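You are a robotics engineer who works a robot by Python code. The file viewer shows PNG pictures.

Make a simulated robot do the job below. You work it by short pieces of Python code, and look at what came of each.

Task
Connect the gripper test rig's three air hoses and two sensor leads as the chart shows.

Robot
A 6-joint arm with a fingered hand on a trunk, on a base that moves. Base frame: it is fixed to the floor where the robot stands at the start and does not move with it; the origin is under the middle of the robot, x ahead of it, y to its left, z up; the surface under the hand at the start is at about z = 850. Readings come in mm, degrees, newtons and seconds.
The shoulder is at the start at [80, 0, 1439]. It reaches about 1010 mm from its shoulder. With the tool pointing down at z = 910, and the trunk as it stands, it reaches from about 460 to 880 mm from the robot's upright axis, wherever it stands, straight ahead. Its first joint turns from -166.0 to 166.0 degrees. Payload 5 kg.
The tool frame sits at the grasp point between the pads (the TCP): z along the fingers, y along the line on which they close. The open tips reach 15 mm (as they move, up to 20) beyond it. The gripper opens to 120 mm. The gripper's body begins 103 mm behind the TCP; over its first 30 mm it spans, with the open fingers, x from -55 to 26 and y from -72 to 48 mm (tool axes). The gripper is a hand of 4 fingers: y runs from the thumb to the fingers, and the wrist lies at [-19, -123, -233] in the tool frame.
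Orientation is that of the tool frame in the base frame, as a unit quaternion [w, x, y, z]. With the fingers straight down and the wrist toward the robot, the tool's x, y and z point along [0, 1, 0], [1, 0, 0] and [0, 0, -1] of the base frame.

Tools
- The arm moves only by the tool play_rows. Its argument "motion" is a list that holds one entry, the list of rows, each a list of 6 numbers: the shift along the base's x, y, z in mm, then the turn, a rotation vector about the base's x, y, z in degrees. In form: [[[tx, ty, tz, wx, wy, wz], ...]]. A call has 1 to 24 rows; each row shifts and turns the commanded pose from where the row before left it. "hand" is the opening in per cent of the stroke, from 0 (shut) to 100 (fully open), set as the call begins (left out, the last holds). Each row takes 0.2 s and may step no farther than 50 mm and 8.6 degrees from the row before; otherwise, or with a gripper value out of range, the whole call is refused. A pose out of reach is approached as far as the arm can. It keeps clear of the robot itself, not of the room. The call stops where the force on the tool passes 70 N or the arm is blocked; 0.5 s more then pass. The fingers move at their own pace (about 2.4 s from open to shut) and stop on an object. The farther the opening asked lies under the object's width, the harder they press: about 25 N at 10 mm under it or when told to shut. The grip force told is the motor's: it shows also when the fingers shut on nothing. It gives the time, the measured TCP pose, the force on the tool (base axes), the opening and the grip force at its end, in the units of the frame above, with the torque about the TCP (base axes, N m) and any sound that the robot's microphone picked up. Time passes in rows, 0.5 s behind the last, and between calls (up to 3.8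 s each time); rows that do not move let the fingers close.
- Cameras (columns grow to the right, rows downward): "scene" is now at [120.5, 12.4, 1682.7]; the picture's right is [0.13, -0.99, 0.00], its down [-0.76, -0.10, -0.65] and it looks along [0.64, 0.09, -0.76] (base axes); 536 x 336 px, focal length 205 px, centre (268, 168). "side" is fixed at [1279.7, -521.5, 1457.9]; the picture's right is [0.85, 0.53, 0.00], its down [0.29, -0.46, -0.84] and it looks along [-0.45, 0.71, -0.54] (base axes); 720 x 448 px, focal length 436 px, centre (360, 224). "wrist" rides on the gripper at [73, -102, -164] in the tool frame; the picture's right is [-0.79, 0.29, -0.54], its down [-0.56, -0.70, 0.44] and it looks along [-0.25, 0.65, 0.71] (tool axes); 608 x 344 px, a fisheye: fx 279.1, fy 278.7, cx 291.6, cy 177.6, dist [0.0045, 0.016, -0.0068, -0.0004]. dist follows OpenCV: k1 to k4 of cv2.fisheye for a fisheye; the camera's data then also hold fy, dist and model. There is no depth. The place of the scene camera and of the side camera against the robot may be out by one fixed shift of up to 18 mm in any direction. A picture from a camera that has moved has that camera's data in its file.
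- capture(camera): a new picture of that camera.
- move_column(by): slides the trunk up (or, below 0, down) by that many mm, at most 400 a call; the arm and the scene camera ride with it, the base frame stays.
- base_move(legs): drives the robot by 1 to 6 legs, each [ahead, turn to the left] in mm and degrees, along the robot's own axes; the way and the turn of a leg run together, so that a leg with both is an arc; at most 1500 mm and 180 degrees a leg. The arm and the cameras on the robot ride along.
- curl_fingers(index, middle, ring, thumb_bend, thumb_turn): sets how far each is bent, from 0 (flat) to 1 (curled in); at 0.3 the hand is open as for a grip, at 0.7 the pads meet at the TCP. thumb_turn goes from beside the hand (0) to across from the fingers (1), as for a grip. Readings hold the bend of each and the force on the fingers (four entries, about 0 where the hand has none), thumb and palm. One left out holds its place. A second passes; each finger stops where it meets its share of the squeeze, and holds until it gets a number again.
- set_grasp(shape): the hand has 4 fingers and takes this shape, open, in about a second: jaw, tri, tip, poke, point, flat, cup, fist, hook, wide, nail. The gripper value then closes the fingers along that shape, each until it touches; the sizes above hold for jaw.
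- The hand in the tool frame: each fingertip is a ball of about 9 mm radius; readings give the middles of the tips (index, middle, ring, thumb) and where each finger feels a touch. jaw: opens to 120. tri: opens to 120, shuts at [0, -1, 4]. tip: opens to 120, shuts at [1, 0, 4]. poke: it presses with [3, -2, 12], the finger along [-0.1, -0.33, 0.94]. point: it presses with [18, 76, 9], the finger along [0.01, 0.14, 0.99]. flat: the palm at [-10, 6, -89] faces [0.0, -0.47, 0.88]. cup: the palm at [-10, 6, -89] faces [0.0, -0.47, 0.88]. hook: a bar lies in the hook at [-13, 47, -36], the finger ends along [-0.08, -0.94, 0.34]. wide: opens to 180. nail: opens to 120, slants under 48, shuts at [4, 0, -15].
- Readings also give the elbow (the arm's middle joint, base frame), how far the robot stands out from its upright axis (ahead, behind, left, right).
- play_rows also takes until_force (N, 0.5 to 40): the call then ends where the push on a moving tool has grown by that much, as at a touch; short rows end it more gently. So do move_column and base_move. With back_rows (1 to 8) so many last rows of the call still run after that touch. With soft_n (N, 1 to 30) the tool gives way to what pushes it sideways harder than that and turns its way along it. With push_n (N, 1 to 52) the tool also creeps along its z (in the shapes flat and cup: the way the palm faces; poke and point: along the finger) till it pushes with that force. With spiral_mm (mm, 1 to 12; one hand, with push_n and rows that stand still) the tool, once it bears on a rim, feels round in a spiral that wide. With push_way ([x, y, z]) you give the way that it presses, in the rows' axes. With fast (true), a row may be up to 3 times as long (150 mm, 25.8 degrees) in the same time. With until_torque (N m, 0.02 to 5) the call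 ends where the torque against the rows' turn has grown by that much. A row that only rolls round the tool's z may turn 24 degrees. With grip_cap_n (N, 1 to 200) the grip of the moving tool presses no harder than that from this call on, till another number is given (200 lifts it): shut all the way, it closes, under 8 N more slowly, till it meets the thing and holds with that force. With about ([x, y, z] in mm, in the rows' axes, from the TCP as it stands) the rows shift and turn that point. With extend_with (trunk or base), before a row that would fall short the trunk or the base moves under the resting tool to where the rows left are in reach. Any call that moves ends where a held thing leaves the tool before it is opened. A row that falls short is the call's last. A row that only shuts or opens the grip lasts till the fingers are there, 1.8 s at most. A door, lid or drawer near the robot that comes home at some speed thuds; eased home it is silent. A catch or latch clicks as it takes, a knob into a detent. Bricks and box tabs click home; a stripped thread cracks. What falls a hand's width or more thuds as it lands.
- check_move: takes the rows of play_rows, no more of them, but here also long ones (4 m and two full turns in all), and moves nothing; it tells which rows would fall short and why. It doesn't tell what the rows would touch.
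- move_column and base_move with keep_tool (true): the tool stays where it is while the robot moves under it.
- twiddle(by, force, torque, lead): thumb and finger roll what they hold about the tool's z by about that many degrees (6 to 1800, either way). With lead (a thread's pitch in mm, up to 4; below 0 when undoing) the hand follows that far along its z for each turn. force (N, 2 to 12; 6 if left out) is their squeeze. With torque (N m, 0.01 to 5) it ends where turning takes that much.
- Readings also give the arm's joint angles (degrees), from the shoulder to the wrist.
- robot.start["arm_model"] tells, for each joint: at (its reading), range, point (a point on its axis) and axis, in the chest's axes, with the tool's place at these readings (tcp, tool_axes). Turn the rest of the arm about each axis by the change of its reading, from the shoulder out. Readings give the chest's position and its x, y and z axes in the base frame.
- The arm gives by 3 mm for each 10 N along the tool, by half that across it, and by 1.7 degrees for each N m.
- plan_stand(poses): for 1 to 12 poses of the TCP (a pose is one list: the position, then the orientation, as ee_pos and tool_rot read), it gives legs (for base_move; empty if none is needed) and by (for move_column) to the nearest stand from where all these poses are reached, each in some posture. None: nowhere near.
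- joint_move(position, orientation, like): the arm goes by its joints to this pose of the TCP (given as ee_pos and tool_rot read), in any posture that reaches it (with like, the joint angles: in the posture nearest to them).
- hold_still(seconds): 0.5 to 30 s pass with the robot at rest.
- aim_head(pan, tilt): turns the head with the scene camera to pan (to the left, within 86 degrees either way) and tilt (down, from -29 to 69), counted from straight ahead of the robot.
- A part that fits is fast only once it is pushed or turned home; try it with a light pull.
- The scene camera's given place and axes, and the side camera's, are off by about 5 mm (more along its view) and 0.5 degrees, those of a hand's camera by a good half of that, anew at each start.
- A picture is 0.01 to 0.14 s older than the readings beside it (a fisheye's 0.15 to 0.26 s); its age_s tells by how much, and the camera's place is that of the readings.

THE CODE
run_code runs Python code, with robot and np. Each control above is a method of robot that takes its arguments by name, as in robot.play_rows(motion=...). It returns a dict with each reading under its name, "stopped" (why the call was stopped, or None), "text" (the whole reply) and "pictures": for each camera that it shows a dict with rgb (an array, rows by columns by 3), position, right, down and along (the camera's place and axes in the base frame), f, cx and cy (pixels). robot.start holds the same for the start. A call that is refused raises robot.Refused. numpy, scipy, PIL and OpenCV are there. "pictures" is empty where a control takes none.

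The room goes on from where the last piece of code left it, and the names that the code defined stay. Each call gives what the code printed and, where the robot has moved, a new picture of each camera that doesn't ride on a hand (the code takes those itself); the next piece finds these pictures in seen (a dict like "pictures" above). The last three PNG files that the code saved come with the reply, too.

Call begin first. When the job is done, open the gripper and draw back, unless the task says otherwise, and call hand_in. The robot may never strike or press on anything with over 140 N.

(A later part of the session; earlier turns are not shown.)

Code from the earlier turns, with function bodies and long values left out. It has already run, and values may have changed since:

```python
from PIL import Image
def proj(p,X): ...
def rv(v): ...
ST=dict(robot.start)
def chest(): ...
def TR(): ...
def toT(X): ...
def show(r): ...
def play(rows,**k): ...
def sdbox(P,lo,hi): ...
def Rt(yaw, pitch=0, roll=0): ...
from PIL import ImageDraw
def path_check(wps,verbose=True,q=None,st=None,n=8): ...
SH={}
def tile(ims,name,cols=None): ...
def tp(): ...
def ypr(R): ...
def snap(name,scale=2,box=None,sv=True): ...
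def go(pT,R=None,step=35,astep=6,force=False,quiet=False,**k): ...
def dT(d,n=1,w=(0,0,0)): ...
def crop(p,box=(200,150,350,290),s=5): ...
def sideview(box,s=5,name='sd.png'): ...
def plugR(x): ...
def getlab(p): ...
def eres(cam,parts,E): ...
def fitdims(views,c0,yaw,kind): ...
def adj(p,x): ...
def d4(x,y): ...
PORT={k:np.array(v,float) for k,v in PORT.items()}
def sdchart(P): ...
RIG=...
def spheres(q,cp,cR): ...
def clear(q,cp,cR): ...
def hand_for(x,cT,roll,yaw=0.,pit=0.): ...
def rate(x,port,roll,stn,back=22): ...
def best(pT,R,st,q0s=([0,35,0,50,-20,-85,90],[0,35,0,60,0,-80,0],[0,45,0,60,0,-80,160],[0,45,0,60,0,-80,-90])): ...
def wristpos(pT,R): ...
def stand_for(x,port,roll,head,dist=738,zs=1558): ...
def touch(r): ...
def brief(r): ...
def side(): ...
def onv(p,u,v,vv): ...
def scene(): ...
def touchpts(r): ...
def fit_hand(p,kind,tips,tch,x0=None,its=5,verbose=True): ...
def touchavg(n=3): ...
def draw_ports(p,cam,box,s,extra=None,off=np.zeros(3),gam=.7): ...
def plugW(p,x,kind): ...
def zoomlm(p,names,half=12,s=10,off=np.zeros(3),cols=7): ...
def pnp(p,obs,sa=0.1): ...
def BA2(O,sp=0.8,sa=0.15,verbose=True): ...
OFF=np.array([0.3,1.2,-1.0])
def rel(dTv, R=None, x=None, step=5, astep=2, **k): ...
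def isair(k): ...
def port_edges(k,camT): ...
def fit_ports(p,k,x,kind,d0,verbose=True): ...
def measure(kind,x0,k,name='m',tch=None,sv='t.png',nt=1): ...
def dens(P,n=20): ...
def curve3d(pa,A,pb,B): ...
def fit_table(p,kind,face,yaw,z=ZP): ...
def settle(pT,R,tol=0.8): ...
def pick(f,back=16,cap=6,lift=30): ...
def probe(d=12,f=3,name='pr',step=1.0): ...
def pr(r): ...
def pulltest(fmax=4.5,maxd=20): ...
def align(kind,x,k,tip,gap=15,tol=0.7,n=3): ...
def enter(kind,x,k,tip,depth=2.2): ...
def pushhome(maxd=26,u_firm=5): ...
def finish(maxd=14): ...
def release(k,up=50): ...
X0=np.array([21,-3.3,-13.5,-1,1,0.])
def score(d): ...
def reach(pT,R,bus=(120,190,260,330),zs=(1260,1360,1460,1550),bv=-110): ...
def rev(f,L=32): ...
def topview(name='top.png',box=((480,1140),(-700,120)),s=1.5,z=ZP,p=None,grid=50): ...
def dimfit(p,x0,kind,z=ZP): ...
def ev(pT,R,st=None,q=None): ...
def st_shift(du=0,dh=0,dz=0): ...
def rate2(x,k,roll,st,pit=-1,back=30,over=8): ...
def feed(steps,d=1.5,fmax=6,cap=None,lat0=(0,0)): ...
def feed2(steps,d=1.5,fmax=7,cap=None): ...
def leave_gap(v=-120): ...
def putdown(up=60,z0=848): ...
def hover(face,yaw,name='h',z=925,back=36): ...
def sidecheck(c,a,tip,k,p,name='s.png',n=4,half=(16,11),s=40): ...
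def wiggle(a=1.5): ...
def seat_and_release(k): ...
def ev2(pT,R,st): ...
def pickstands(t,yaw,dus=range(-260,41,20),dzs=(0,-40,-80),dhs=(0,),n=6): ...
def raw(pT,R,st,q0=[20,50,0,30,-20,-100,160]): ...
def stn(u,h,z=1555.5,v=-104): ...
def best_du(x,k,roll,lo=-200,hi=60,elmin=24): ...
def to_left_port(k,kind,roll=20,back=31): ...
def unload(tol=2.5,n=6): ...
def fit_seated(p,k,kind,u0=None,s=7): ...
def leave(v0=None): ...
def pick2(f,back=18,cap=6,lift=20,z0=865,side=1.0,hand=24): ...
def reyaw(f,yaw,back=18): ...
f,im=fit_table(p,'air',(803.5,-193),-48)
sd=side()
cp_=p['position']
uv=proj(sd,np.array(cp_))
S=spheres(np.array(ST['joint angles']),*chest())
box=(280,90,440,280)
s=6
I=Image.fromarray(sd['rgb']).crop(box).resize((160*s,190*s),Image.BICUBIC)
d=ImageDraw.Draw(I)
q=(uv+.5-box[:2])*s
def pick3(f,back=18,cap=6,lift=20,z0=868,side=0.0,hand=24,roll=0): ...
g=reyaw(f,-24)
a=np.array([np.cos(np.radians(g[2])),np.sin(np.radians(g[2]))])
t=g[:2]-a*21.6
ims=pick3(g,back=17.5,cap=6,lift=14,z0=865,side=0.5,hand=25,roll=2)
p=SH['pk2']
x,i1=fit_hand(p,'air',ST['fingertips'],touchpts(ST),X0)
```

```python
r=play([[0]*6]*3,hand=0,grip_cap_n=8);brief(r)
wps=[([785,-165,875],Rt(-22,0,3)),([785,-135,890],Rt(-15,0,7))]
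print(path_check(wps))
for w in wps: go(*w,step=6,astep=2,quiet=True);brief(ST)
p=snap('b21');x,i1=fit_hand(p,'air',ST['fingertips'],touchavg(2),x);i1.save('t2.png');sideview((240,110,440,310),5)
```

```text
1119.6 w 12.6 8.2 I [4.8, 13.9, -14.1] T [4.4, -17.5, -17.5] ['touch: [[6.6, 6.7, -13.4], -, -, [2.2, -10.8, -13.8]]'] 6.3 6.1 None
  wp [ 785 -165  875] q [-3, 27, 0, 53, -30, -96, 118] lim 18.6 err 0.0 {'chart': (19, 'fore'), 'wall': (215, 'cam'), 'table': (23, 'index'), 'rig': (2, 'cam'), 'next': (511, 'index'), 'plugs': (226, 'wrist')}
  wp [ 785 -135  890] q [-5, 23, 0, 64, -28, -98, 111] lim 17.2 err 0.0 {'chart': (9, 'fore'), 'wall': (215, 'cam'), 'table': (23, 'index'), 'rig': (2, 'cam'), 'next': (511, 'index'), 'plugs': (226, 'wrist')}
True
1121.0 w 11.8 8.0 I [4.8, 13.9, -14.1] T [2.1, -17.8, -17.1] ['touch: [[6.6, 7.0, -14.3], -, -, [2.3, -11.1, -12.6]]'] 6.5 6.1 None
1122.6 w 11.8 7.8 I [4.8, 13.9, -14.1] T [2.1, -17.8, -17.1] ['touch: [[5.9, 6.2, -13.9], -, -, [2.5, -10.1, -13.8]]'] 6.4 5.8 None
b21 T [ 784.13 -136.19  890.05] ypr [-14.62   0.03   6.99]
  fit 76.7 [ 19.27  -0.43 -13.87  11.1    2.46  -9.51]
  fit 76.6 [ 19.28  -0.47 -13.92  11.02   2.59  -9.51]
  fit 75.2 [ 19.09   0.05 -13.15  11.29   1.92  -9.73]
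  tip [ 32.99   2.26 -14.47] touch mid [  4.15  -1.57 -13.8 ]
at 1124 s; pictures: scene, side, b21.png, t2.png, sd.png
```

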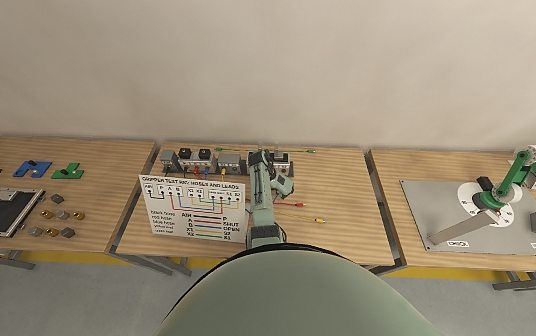

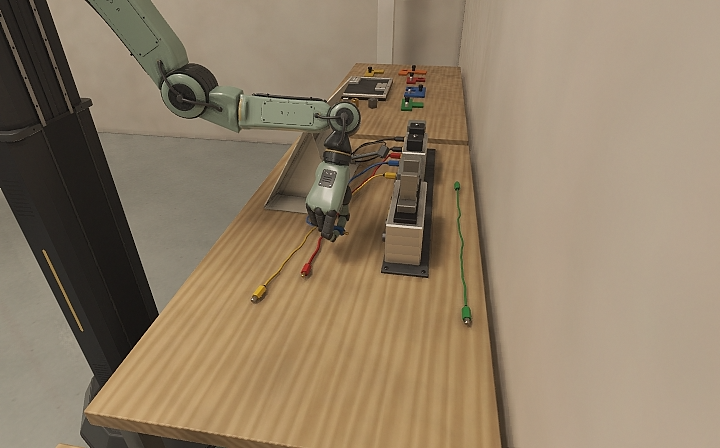

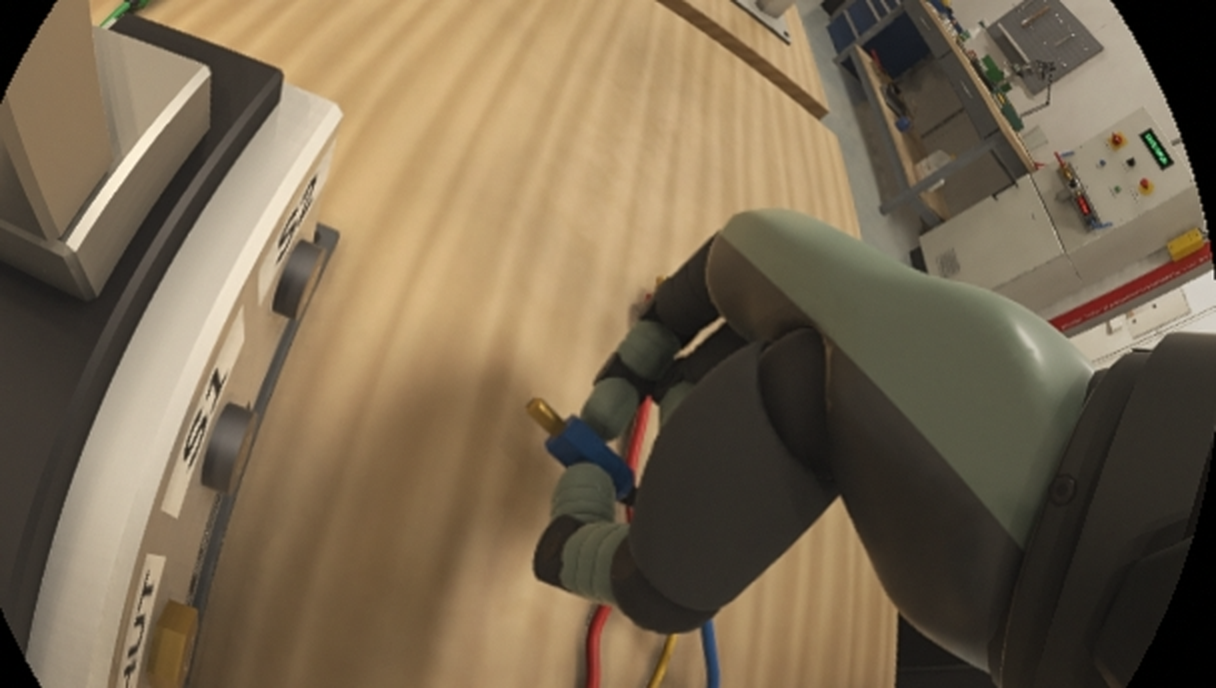

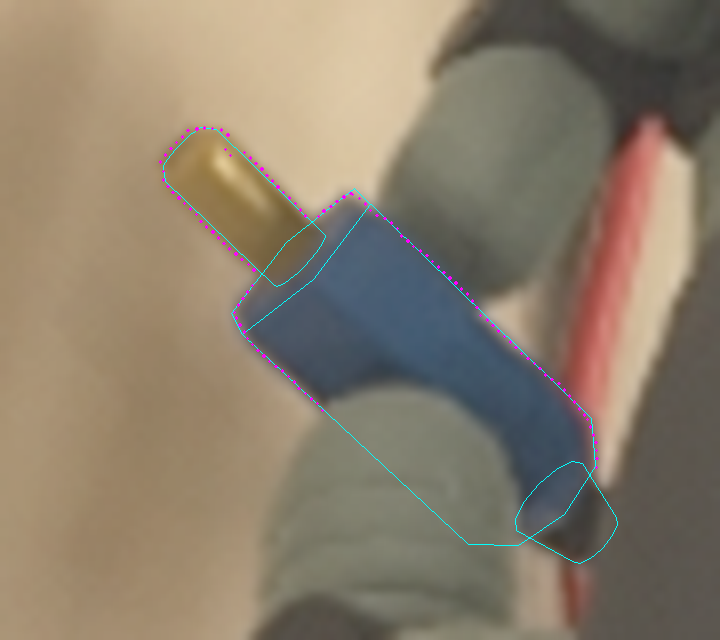

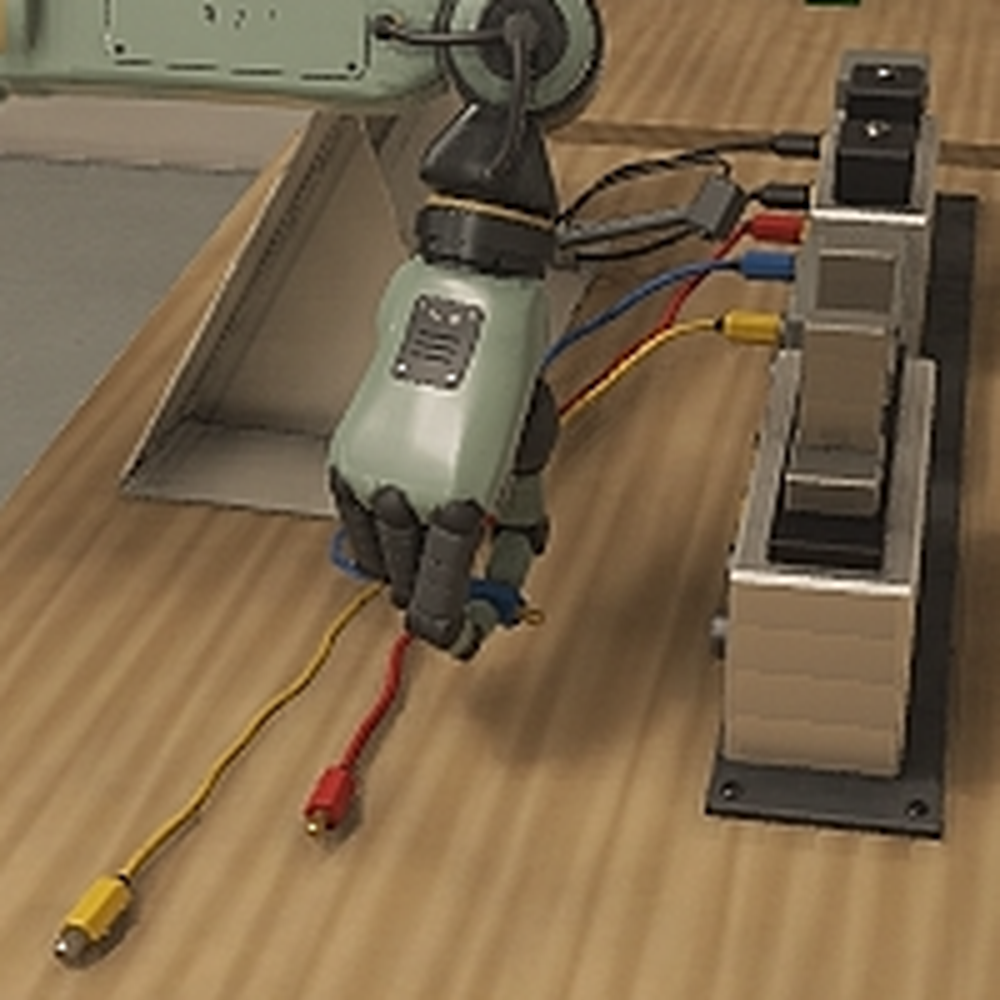

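```python
for roll in (15,20,24):
    for du in (-15,-8,0,8): print(roll,du,rate2(x,'OPEN',roll,st_shift(du),back=26))
pT,R=hand_for(x,PORT['OPEN']-OFF-[26,0,0],20,pit=-1);print(pT,ypr(R))
wps=[([810,-105,898],Rt(-8,0,12)),([835,-60,903],Rt(3,0,17)),([848,-15,903],R),(pT,R)]
print(path_check(wps))
```

```text
15 -15 {'chart': 6, 'chart_seat': 24, 'el': (47, 34, 28), 'lim': 32, 'rig': -11}
15 -8 {'chart': 3, 'chart_seat': 19, 'el': (49, 38, 33), 'lim': 31, 'rig': -11}
15 0 {'chart': 1, 'chart_seat': 15, 'el': (52, 42, 38), 'lim': 30, 'rig': -11}
15 8 {'chart': -1, 'chart_seat': 11, 'el': (55, 45, 42), 'lim': 29, 'rig': -11}
20 -15 {'chart': 6, 'chart_seat': 21, 'el': (50, 39, 34), 'lim': 33, 'rig': -12}
20 -8 {'chart': 3, 'chart_seat': 17, 'el': (52, 42, 38), 'lim': 31, 'rig': -12}
20 0 {'chart': 1, 'chart_seat': 13, 'el': (55, 46, 42), 'lim': 30, 'rig': -12}
20 8 {'chart': 0, 'chart_seat': 9, 'el': (58, 49, 46), 'lim': 29, 'rig': -12}
24 -15 {'chart': 5, 'chart_seat': 20, 'el': (52, 41, 37), 'lim': 33, 'rig': -12}
24 -8 {'chart': 3, 'chart_seat': 16, 'el': (54, 44, 41), 'lim': 32, 'rig': -12}
24 0 {'chart': 1, 'chart_seat': 12, 'el': (57, 48, 44), 'lim': 31, 'rig': -12}
24 8 {'chart': 0, 'chart_seat': 9, 'el': (59, 51, 48), 'lim': 30, 'rig': -12}
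[852.26   8.84 895.86] [12.17 -2.64 19.88]
  wp [ 810 -105  898] q [-6, 24, 0, 64, -24, -95, 105] lim 17.8 err 0.0 {'chart': (10, 'fore'), 'wall': (217, 'cam'), 'table': (51, 'index'), 'rig': (13, 'cam'), 'next': (551, 'index'), 'plugs': (203, 'thumb')}
  wp [835 -60 903] q [-8, 27, 0, 62, -20, -91, 97] lim 17.8 err 0.0 {'chart': (10, 'fore'), 'wall': (203, 'cam'), 'table': (51, 'index'), 'rig': (11, 'cam'), 'next': (551, 'index'), 'plugs': (166, 'thumb')}
  wp [848 -15 903] q [-10, 27, 0, 61, -17, -86, 93] lim 17.8 err 0.0 {'chart': (4, 'fore'), 'wall': (203, 'cam'), 'table': (51, 'index'), 'rig': (11, 'cam'), 'next': (551, 'index'), 'plugs': (127, 'thumb')}
  wp [852.   9. 896.] q [-13, 29, 0, 56, -17, -84, 95] lim 17.8 err 0.0 {'chart': (1, 'fore'), 'wall': (201, 'cam'), 'table': (49, 'index'), 'rig': (11, 'cam'), 'next': (551, 'index'), 'plugs': (101, 'thumb')}
True
at 1124 s; pictures: none, as the robot has not moved
```

```python
def clr(pT,R):
    st=chest();q=best(pT,R,st);S=spheres(q,*st);P=toT(np.array([s[0] for s in S]));r_=np.array([s[1] for s in S])
    d=np.minimum.reduce([sdbox(P,*b) for b in RIG])-r_
    return [(S[i][2],P[i].round().tolist(),S[i][1],round(d[i])) for i in np.argsort(d)[:4]]
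print(clr(*hand_for(x,PORT['OPEN'],20,pit=-1)))
print(clr(*hand_for(np.array([22.7,-4,-11,-4,1,0]),PORT['OPEN'],20,pit=-1)))
print(clr(*hand_for(np.array([19,-2,-13,0,1,0]),PORT['OPEN'],20,pit=-1)))
for w in wps[:2]: go(*w,step=7,astep=2,quiet=True);brief(ST)
p=snap('b22',sv=False);x,i1=fit_hand(p,'air',ST['fingertips'],touchavg(2),x);i1.save('t2.png');sideview((240,100,440,300),5)
```

```text
[('index', [904.0, -57.0, 959.0], 13, -12), ('index', [903.0, -57.0, 942.0], 13, -11), ('index', [903.0, -56.0, 926.0], 13, -11), ('index', [903.0, -56.0, 926.0], 11, -9)]
[('index', [887.0, -61.0, 961.0], 13, 5), ('index', [885.0, -60.0, 944.0], 13, 7), ('index', [883.0, -59.0, 928.0], 13, 9), ('thumb', [881.0, 41.0, 975.0], 20, 9)]
[('index', [894.0, -59.0, 960.0], 13, -2), ('index', [892.0, -58.0, 943.0], 13, 0), ('index', [891.0, -57.0, 926.0], 13, 1), ('index', [891.0, -57.0, 926.0], 11, 3)]
1125.8 w 11.8 8.1 I [4.8, 13.9, -14.1] T [3.3, -16.7, -17.0] ['touch: [[6.0, 7.0, -14.2], -, -, [2.4, -10.0, -13.6]]'] 6.0 5.5 None
1128.3 w 11.1 7.4 I [4.8, 12.9, -15.0] T [3.3, -16.7, -17.0] ['touch: [[5.4, 6.0, -14.1], -, -, [2.4, -9.1, -14.5]]'] 6.5 6.1 None
b22 T [834.95 -62.67 904.18] ypr [ 3.21 -0.17 17.03]
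  fit 64.1 [ 18.18  -1.26 -11.11   3.2    3.01 -12.  ]
  fit 63.9 [ 18.23  -1.44 -11.38   2.84   3.54 -12.02]
  fit 58.9 [ 18.52  -1.22 -10.81   6.25   0.16   1.59]
  tip [ 32.14  -0.48 -11.85] touch mid [  3.95  -0.72 -13.72]
at 1132 s; pictures: scene, side, t2.png, sd.png
```

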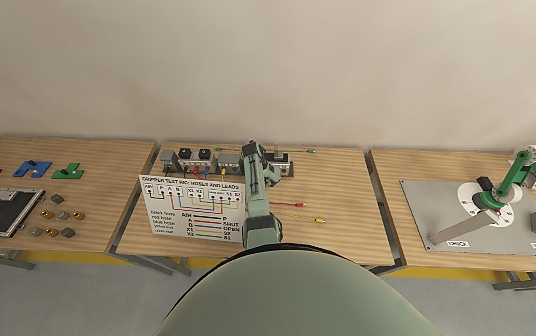

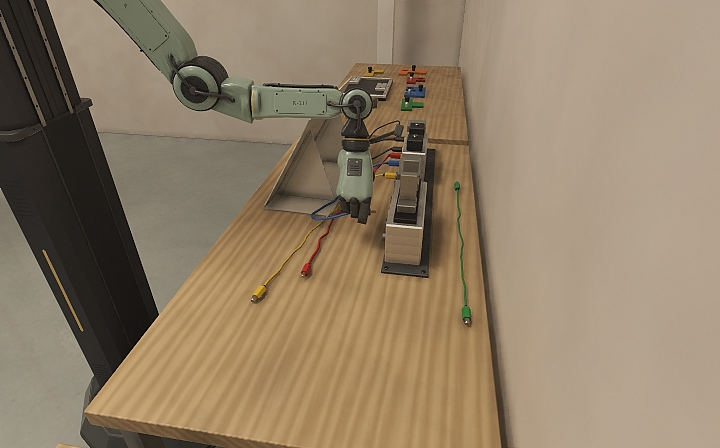

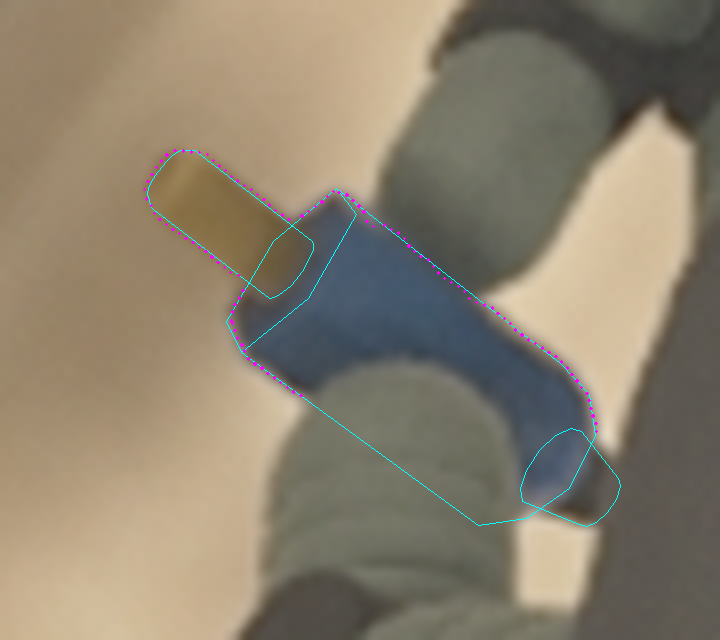

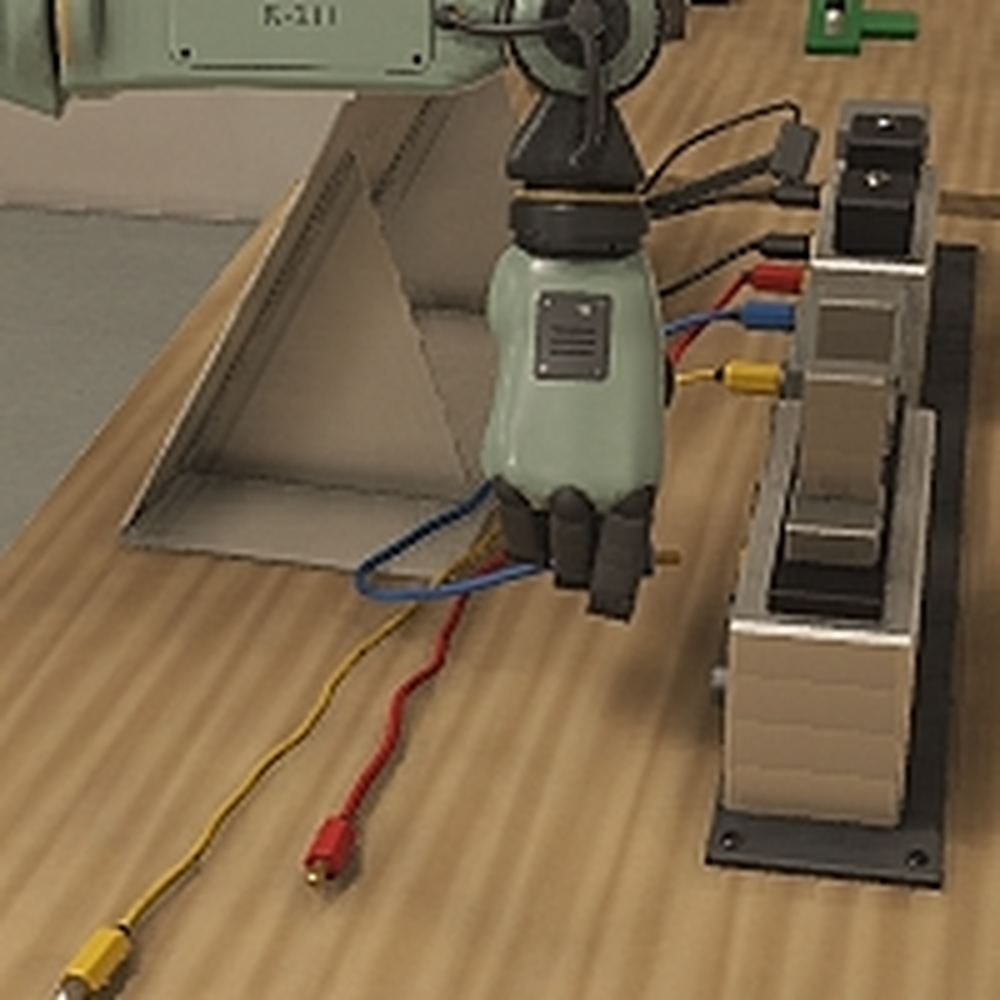

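```python
pT,R=hand_for(x,PORT['OPEN']-OFF-[27,0,0],20,pit=-1);print(pT,ypr(R))
wps=[([848,-20,903],R),(pT,R)]
print(path_check(wps))
for w in wps: go(*w,step=6,astep=2,quiet=True,until_force=6);brief(ST)
x,c,a,tip=measure('air',x,'OPEN','o1',nt=2);sidecheck(c,a,tip,'OPEN',SH['o1'],half=(20,20),s=24);sideview((240,100,440,300),5)
```

```text
[851.96   9.6  899.24] [ 3.77  0.78 20.07]
  wp [848 -20 903] q [-10, 31, 0, 55, -17, -89, 99] lim 24.6 err 0.0 {'chart': (9, 'fore'), 'wall': (188, 'cam'), 'table': (56, 'index'), 'rig': (16, 'cam'), 'next': (611, 'palm'), 'plugs': (131, 'thumb')}
  wp [852.  10. 899.] q [-13, 33, 0, 50, -16, -88, 102] lim 24.6 err 0.0 {'chart': (9, 'fore'), 'wall': (184, 'cam'), 'table': (52, 'index'), 'rig': (16, 'cam'), 'next': (611, 'palm'), 'plugs': (101, 'thumb')}
True
1134.0 w 11.1 7.5 I [4.8, 12.9, -15.0] T [3.3, -16.7, -17.0] ['touch: [[4.5, 6.6, -12.6], -, -, [4.1, -9.4, -13.7]]'] 6.1 6.1 None
1135.9 w 11.1 7.9 I [4.8, 12.9, -15.0] T [3.3, -16.7, -17.0] ['touch: [[3.3, 6.8, -11.6], -, -, [4.2, -9.9, -14.3]]'] 6.1 6.2 None
o1 T [852.53   8.07 899.23] ypr [ 3.63  1.03 20.4 ]
  fit 60.6 [17.88 -2.89 -9.79 -3.81  3.43 -9.52]
  fit 60.4 [17.88 -2.91 -9.83 -3.89  3.54 -9.53]
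  fit 55.2 [18.   -1.61 -7.43  2.06 -4.12  4.56]
  tip [ 31.83  -3.81 -10.63] touch mid [  3.8   -1.77 -12.33]
  port reg d [ 1.45  0.78 -1.31] prior [ 0.2   0.75 -1.17] n 14
axis yaw,pitch-up [6.36 3.57] TIP-PORT [-11.79   1.48  -0.19]
at 1141 s; pictures: scene, side, t.png, s.png, sd.png
```

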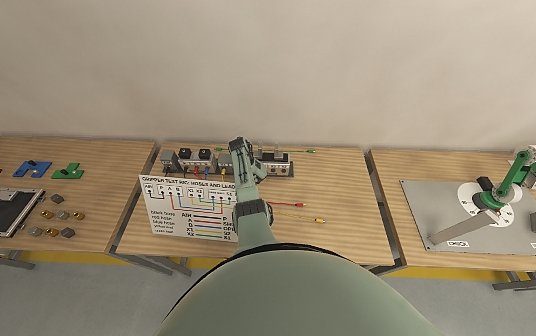

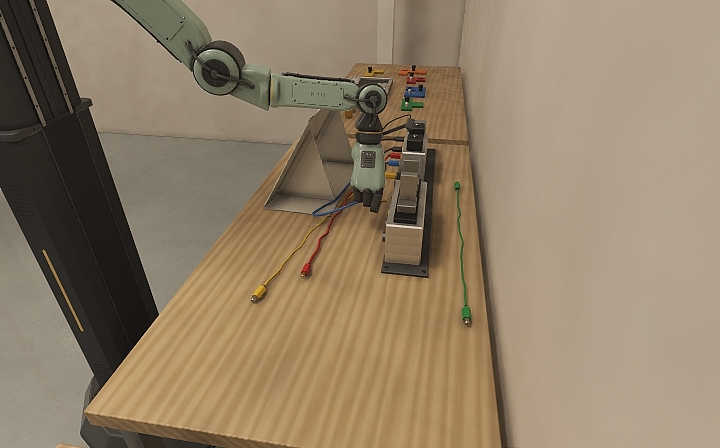

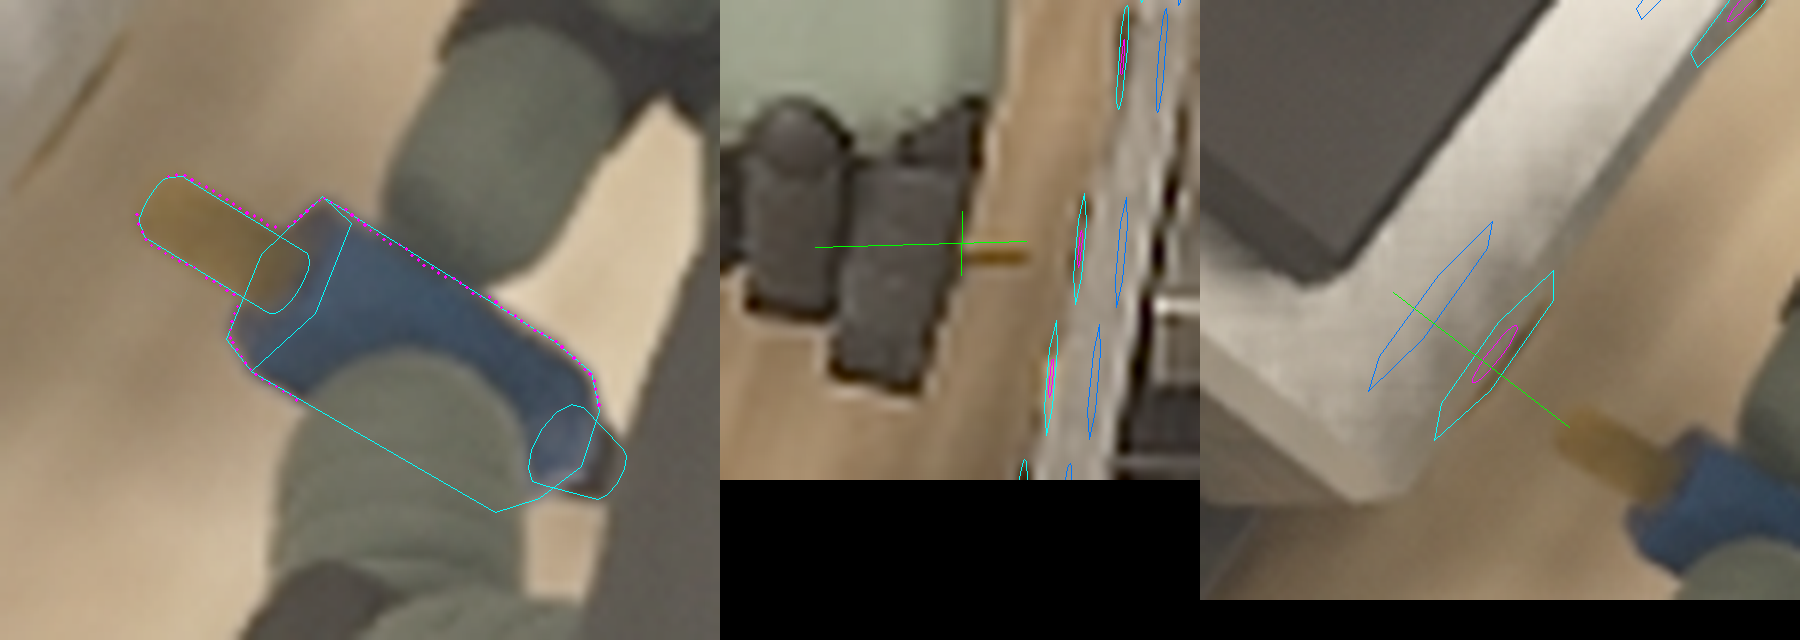

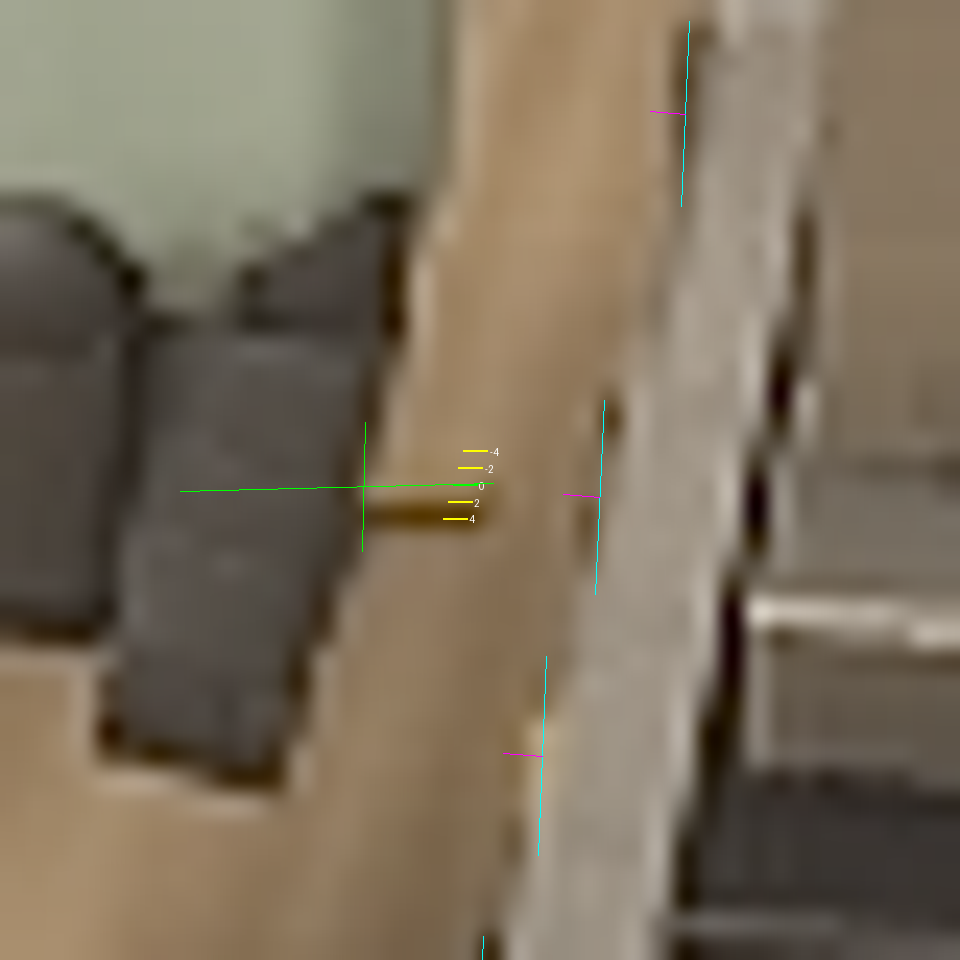

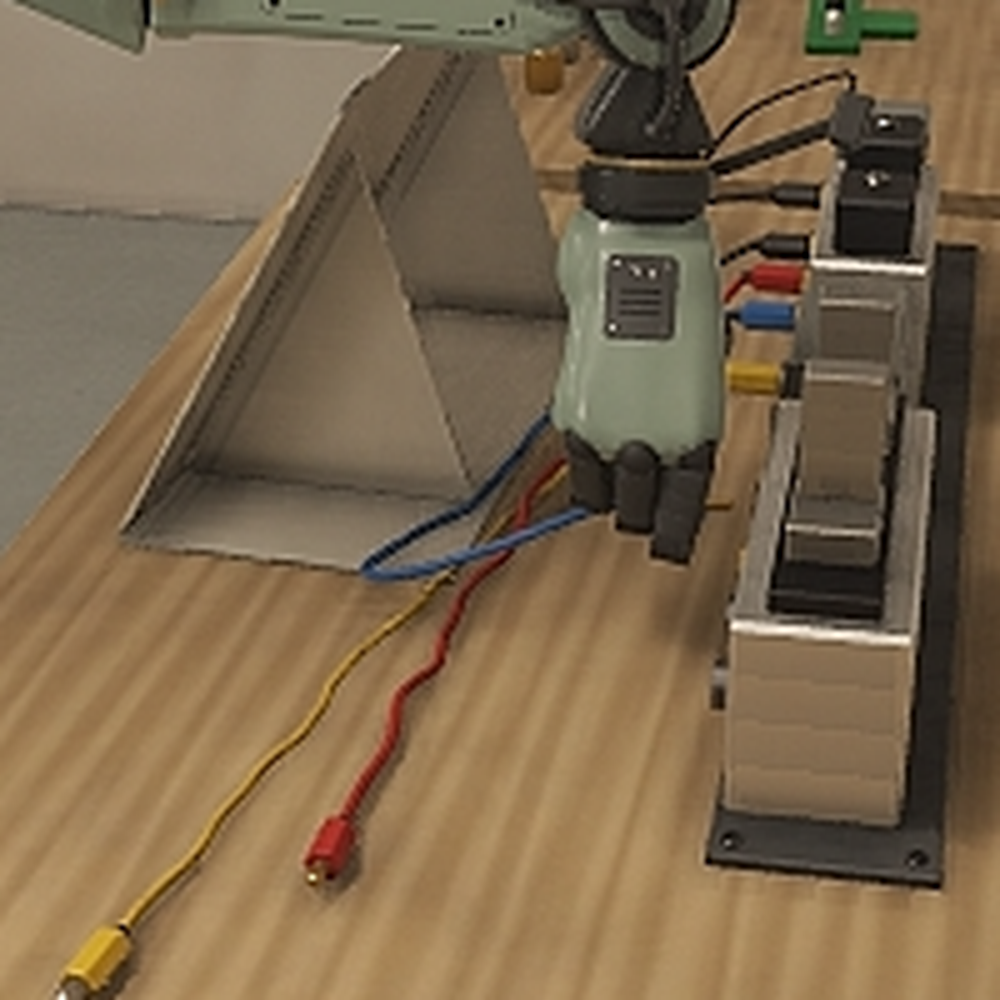

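```python
def square(x,a,tip,k,gap=12,dz=0.8,fy=1.0,fp=0.6):
    yw=np.degrees(np.arctan2(a[1],a[0]));pu=np.degrees(np.arcsin(a[2]))
    p0,R0=tp();R=TR()@rv([0,pu*fp,0])@rv([0,0,-yw*fy])@TR().T@R0
    xt=np.r_[x[:3]+plugR(x)[:,0]*13,x[3:]]
    r=rel(PORT[k]-[gap,0,-dz]-tip,R,xt,step=2);r=play([[0]*6]*2);pr(r)
square(x,a,tip,'OPEN',gap=9)
x,c,a,tip=measure('air',x,'OPEN','o2',nt=2);sidecheck(c,a,tip,'OPEN',SH['o2'],half=(20,20),s=24)
```

```text
u 854.3 F [ 0.68 -0.43 -0.04] w 10.8 8.1 ff [6.3, 0.0, 0.0, 0.0, 6.2, 0.1] ['touch: [[0.5, 6.1, -8.8], -, -, [5.4, -8.9, -11.5]]']
o2 T [854.66  10.13 900.43] ypr [-3.45  3.46 19.99]
  fit 67.4 [18.32 -3.42 -8.58 -3.76 -2.88 -5.52]
  fit 65.0 [18.73 -4.05 -9.1  -2.29 -4.4   1.6 ]
  fit 64.8 [18.72 -4.03 -9.08 -2.28 -4.42  1.63]
  tip [32.27 -4.33 -7.88] touch mid [  2.53  -1.48 -10.67]
  few port edges
  port reg d [ 0.17 -0.   -1.01] prior [ 0.17 -0.   -1.01] n 0
axis yaw,pitch-up [ 2.26 -4.66] TIP-PORT [-10.14   0.74  -2.41]
at 1149 s; pictures: scene, side, t.png, s.png
```

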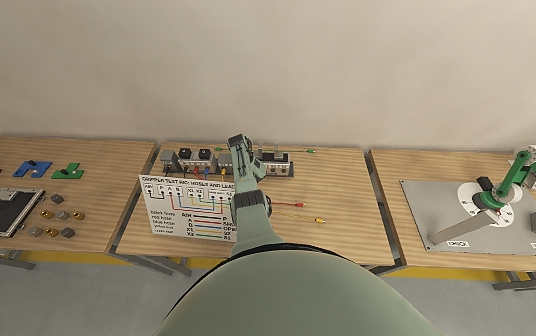

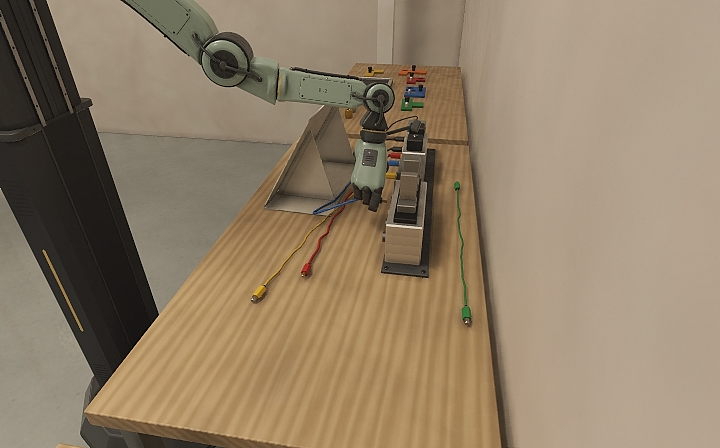

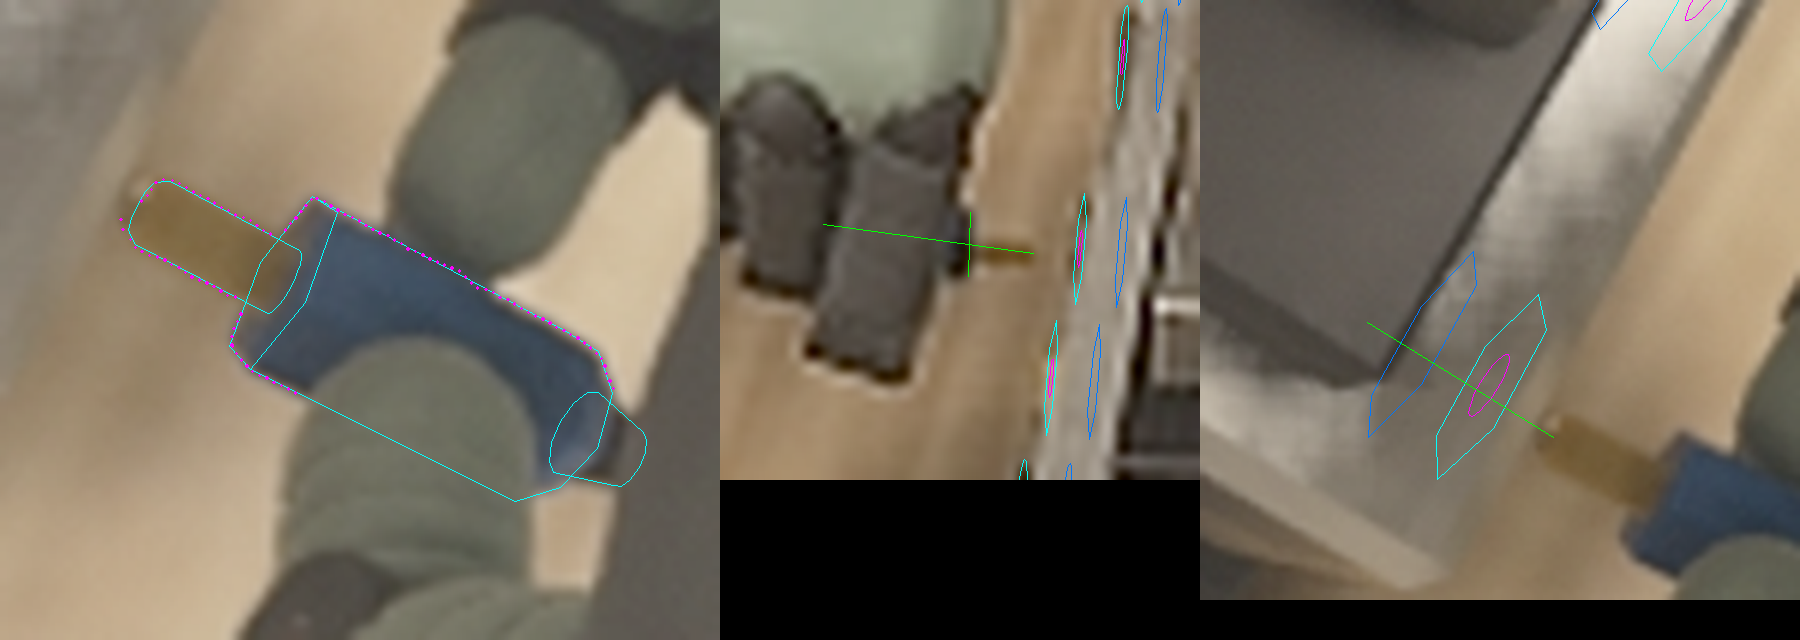

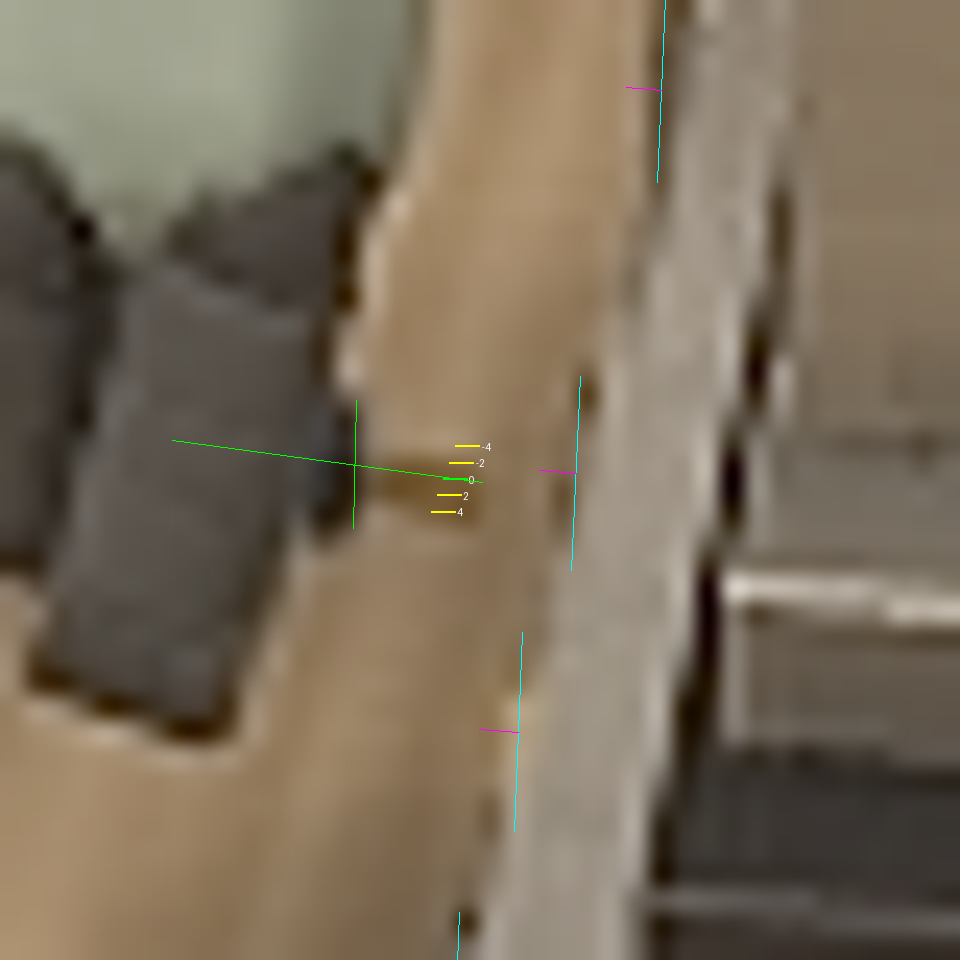

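```python
square(x,a,tip,'OPEN',gap=8,fy=0.6,fp=0.9)
x,c,a,tip=measure('air',x,'OPEN','o3',nt=3);sidecheck(c,a,tip,'OPEN',SH['o3'],half=(20,20),s=24)
```

```text
u 857.9 F [ 0.39 -0.16  0.14] w 9.8 7.5 ff [6.5, 0.0, 0.0, 0.0, 6.2, 0.0] ['touch: [[-0.1, 6.4, -8.0], -, -, [4.2, -9.6, -11.6]]']
o3 T [858.32   9.12 902.28] ypr [-3.25 -1.04 20.45]
  fit 65.3 [ 16.02  -1.93  -2.62   0.27 -19.96   4.3 ]
  fit 63.9 [ 16.19  -1.86  -3.01  -0.04 -20.12  -4.59]
  fit 63.5 [ 16.2   -1.86  -3.01  -0.05 -20.11  -4.61]
  tip [29.18 -1.87  2.16] touch mid [  1.94  -1.66 -10.39]
  port reg d [ 0.79  1.28 -1.36] prior [ 0.11  1.12 -1.29] n 8
axis yaw,pitch-up [  3.34 -17.78] TIP-PORT [-9.32  1.59 -8.82]
at 1160 s; pictures: scene, side, t.png, s.png
```

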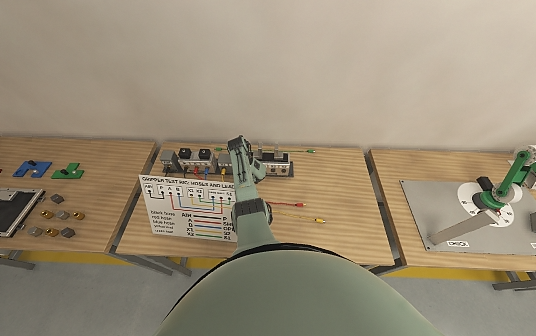

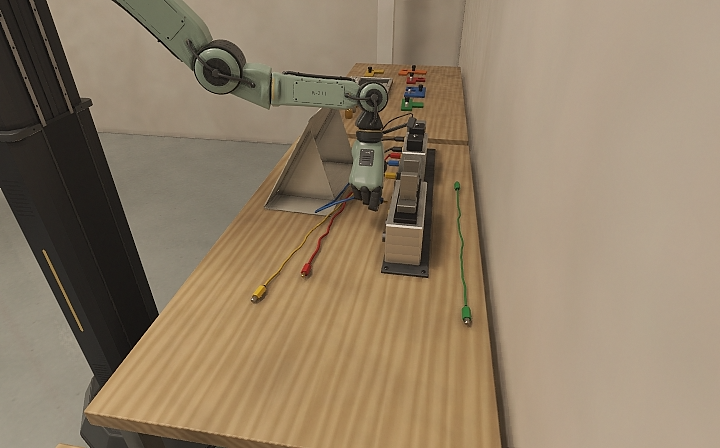

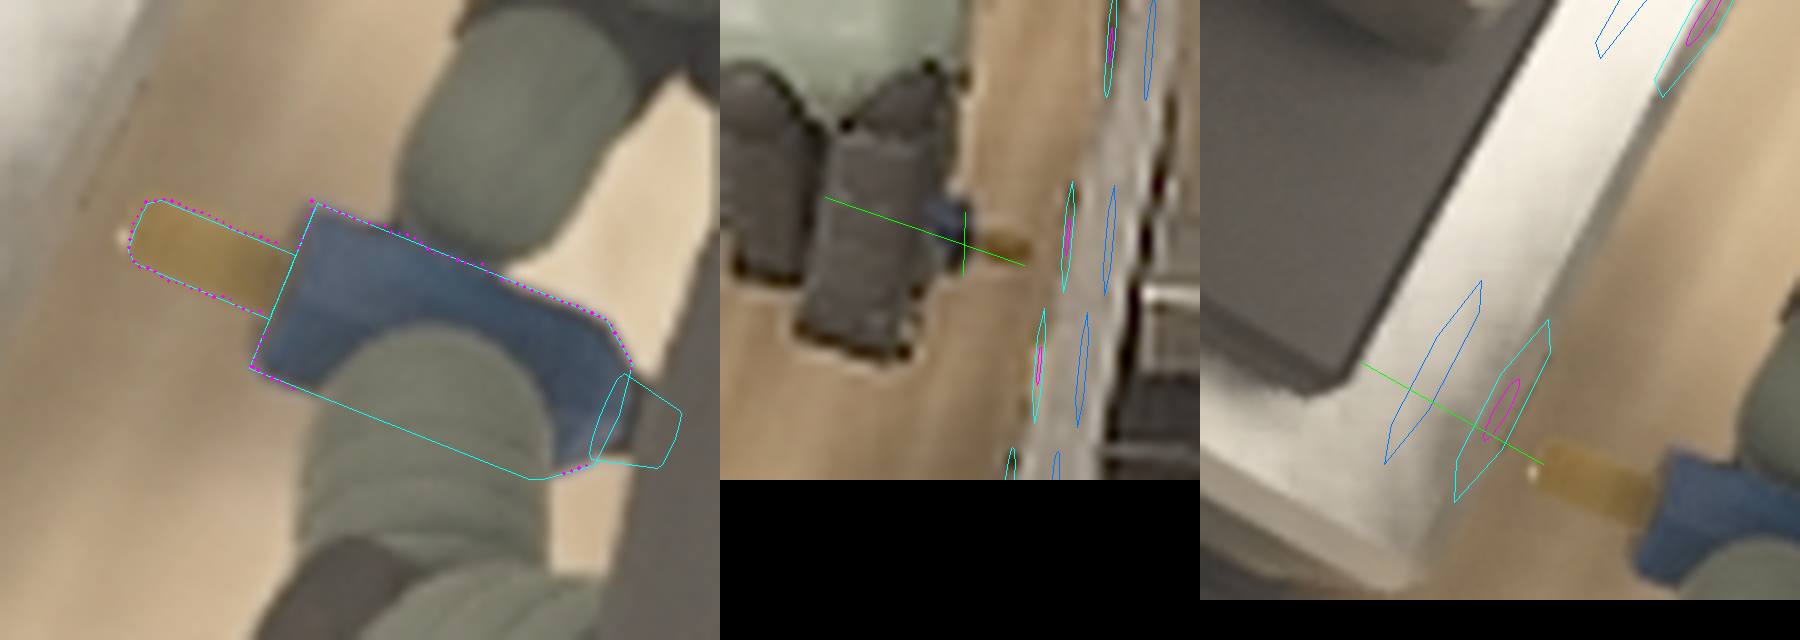

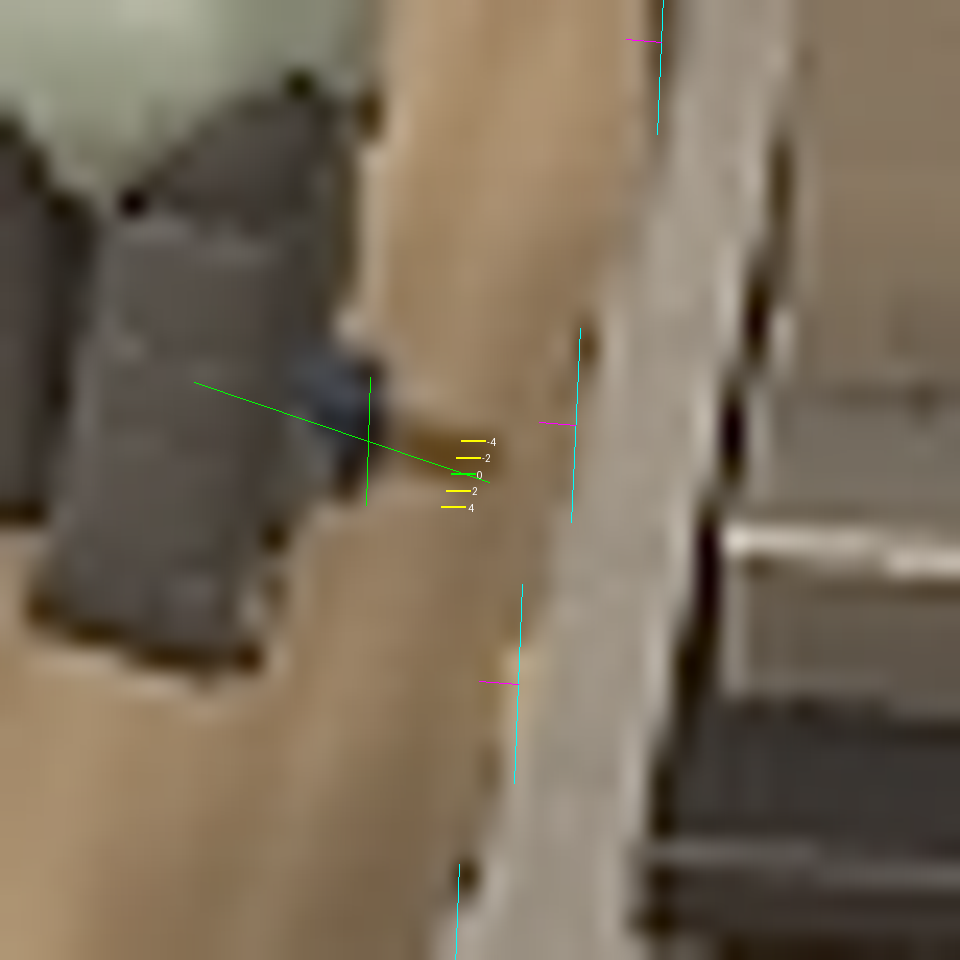

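```python
r=play([[0]*6]*3,hand=0,grip_cap_n=11);brief(r)
x,c,a,tip=measure('air',x,'OPEN','o4',nt=2);sidecheck(c,a,tip,'OPEN',SH['o4'],half=(20,20),s=24);sideview((280,140,440,260),6)
```

```text
1164.9 w 7.6 11.1 I [6.0, 12.1, -14.0] T [3.2, -15.7, -15.4] ['touch: [[0.7, 4.8, -6.8], -, -, [3.2, -8.6, -13.2]]'] 9.5 9.1 None
o4 T [858.28   9.07 902.18] ypr [-3.25 -1.04 20.46]
  fit 66.0 [ 15.68  -5.07  -1.15  -9.3  -30.89   1.6 ]
  fit 65.7 [ 15.21  -4.5   -0.19  -8.77 -31.79  -1.41]
  fit 62.7 [ 14.75  -4.27   0.5   -7.92 -33.     7.62]
  tip [27.54 -7.01  6.03] touch mid [  1.65  -2.05 -10.13]
  port reg d [ 0.78  1.29 -1.36] prior [ 0.13  1.15 -1.29] n 8
axis yaw,pitch-up [ 16.3  -24.71] TIP-PORT [-10.57   7.81 -10.78]
at 1168 s; pictures: scene, side, t.png, s.png, sd.png
```

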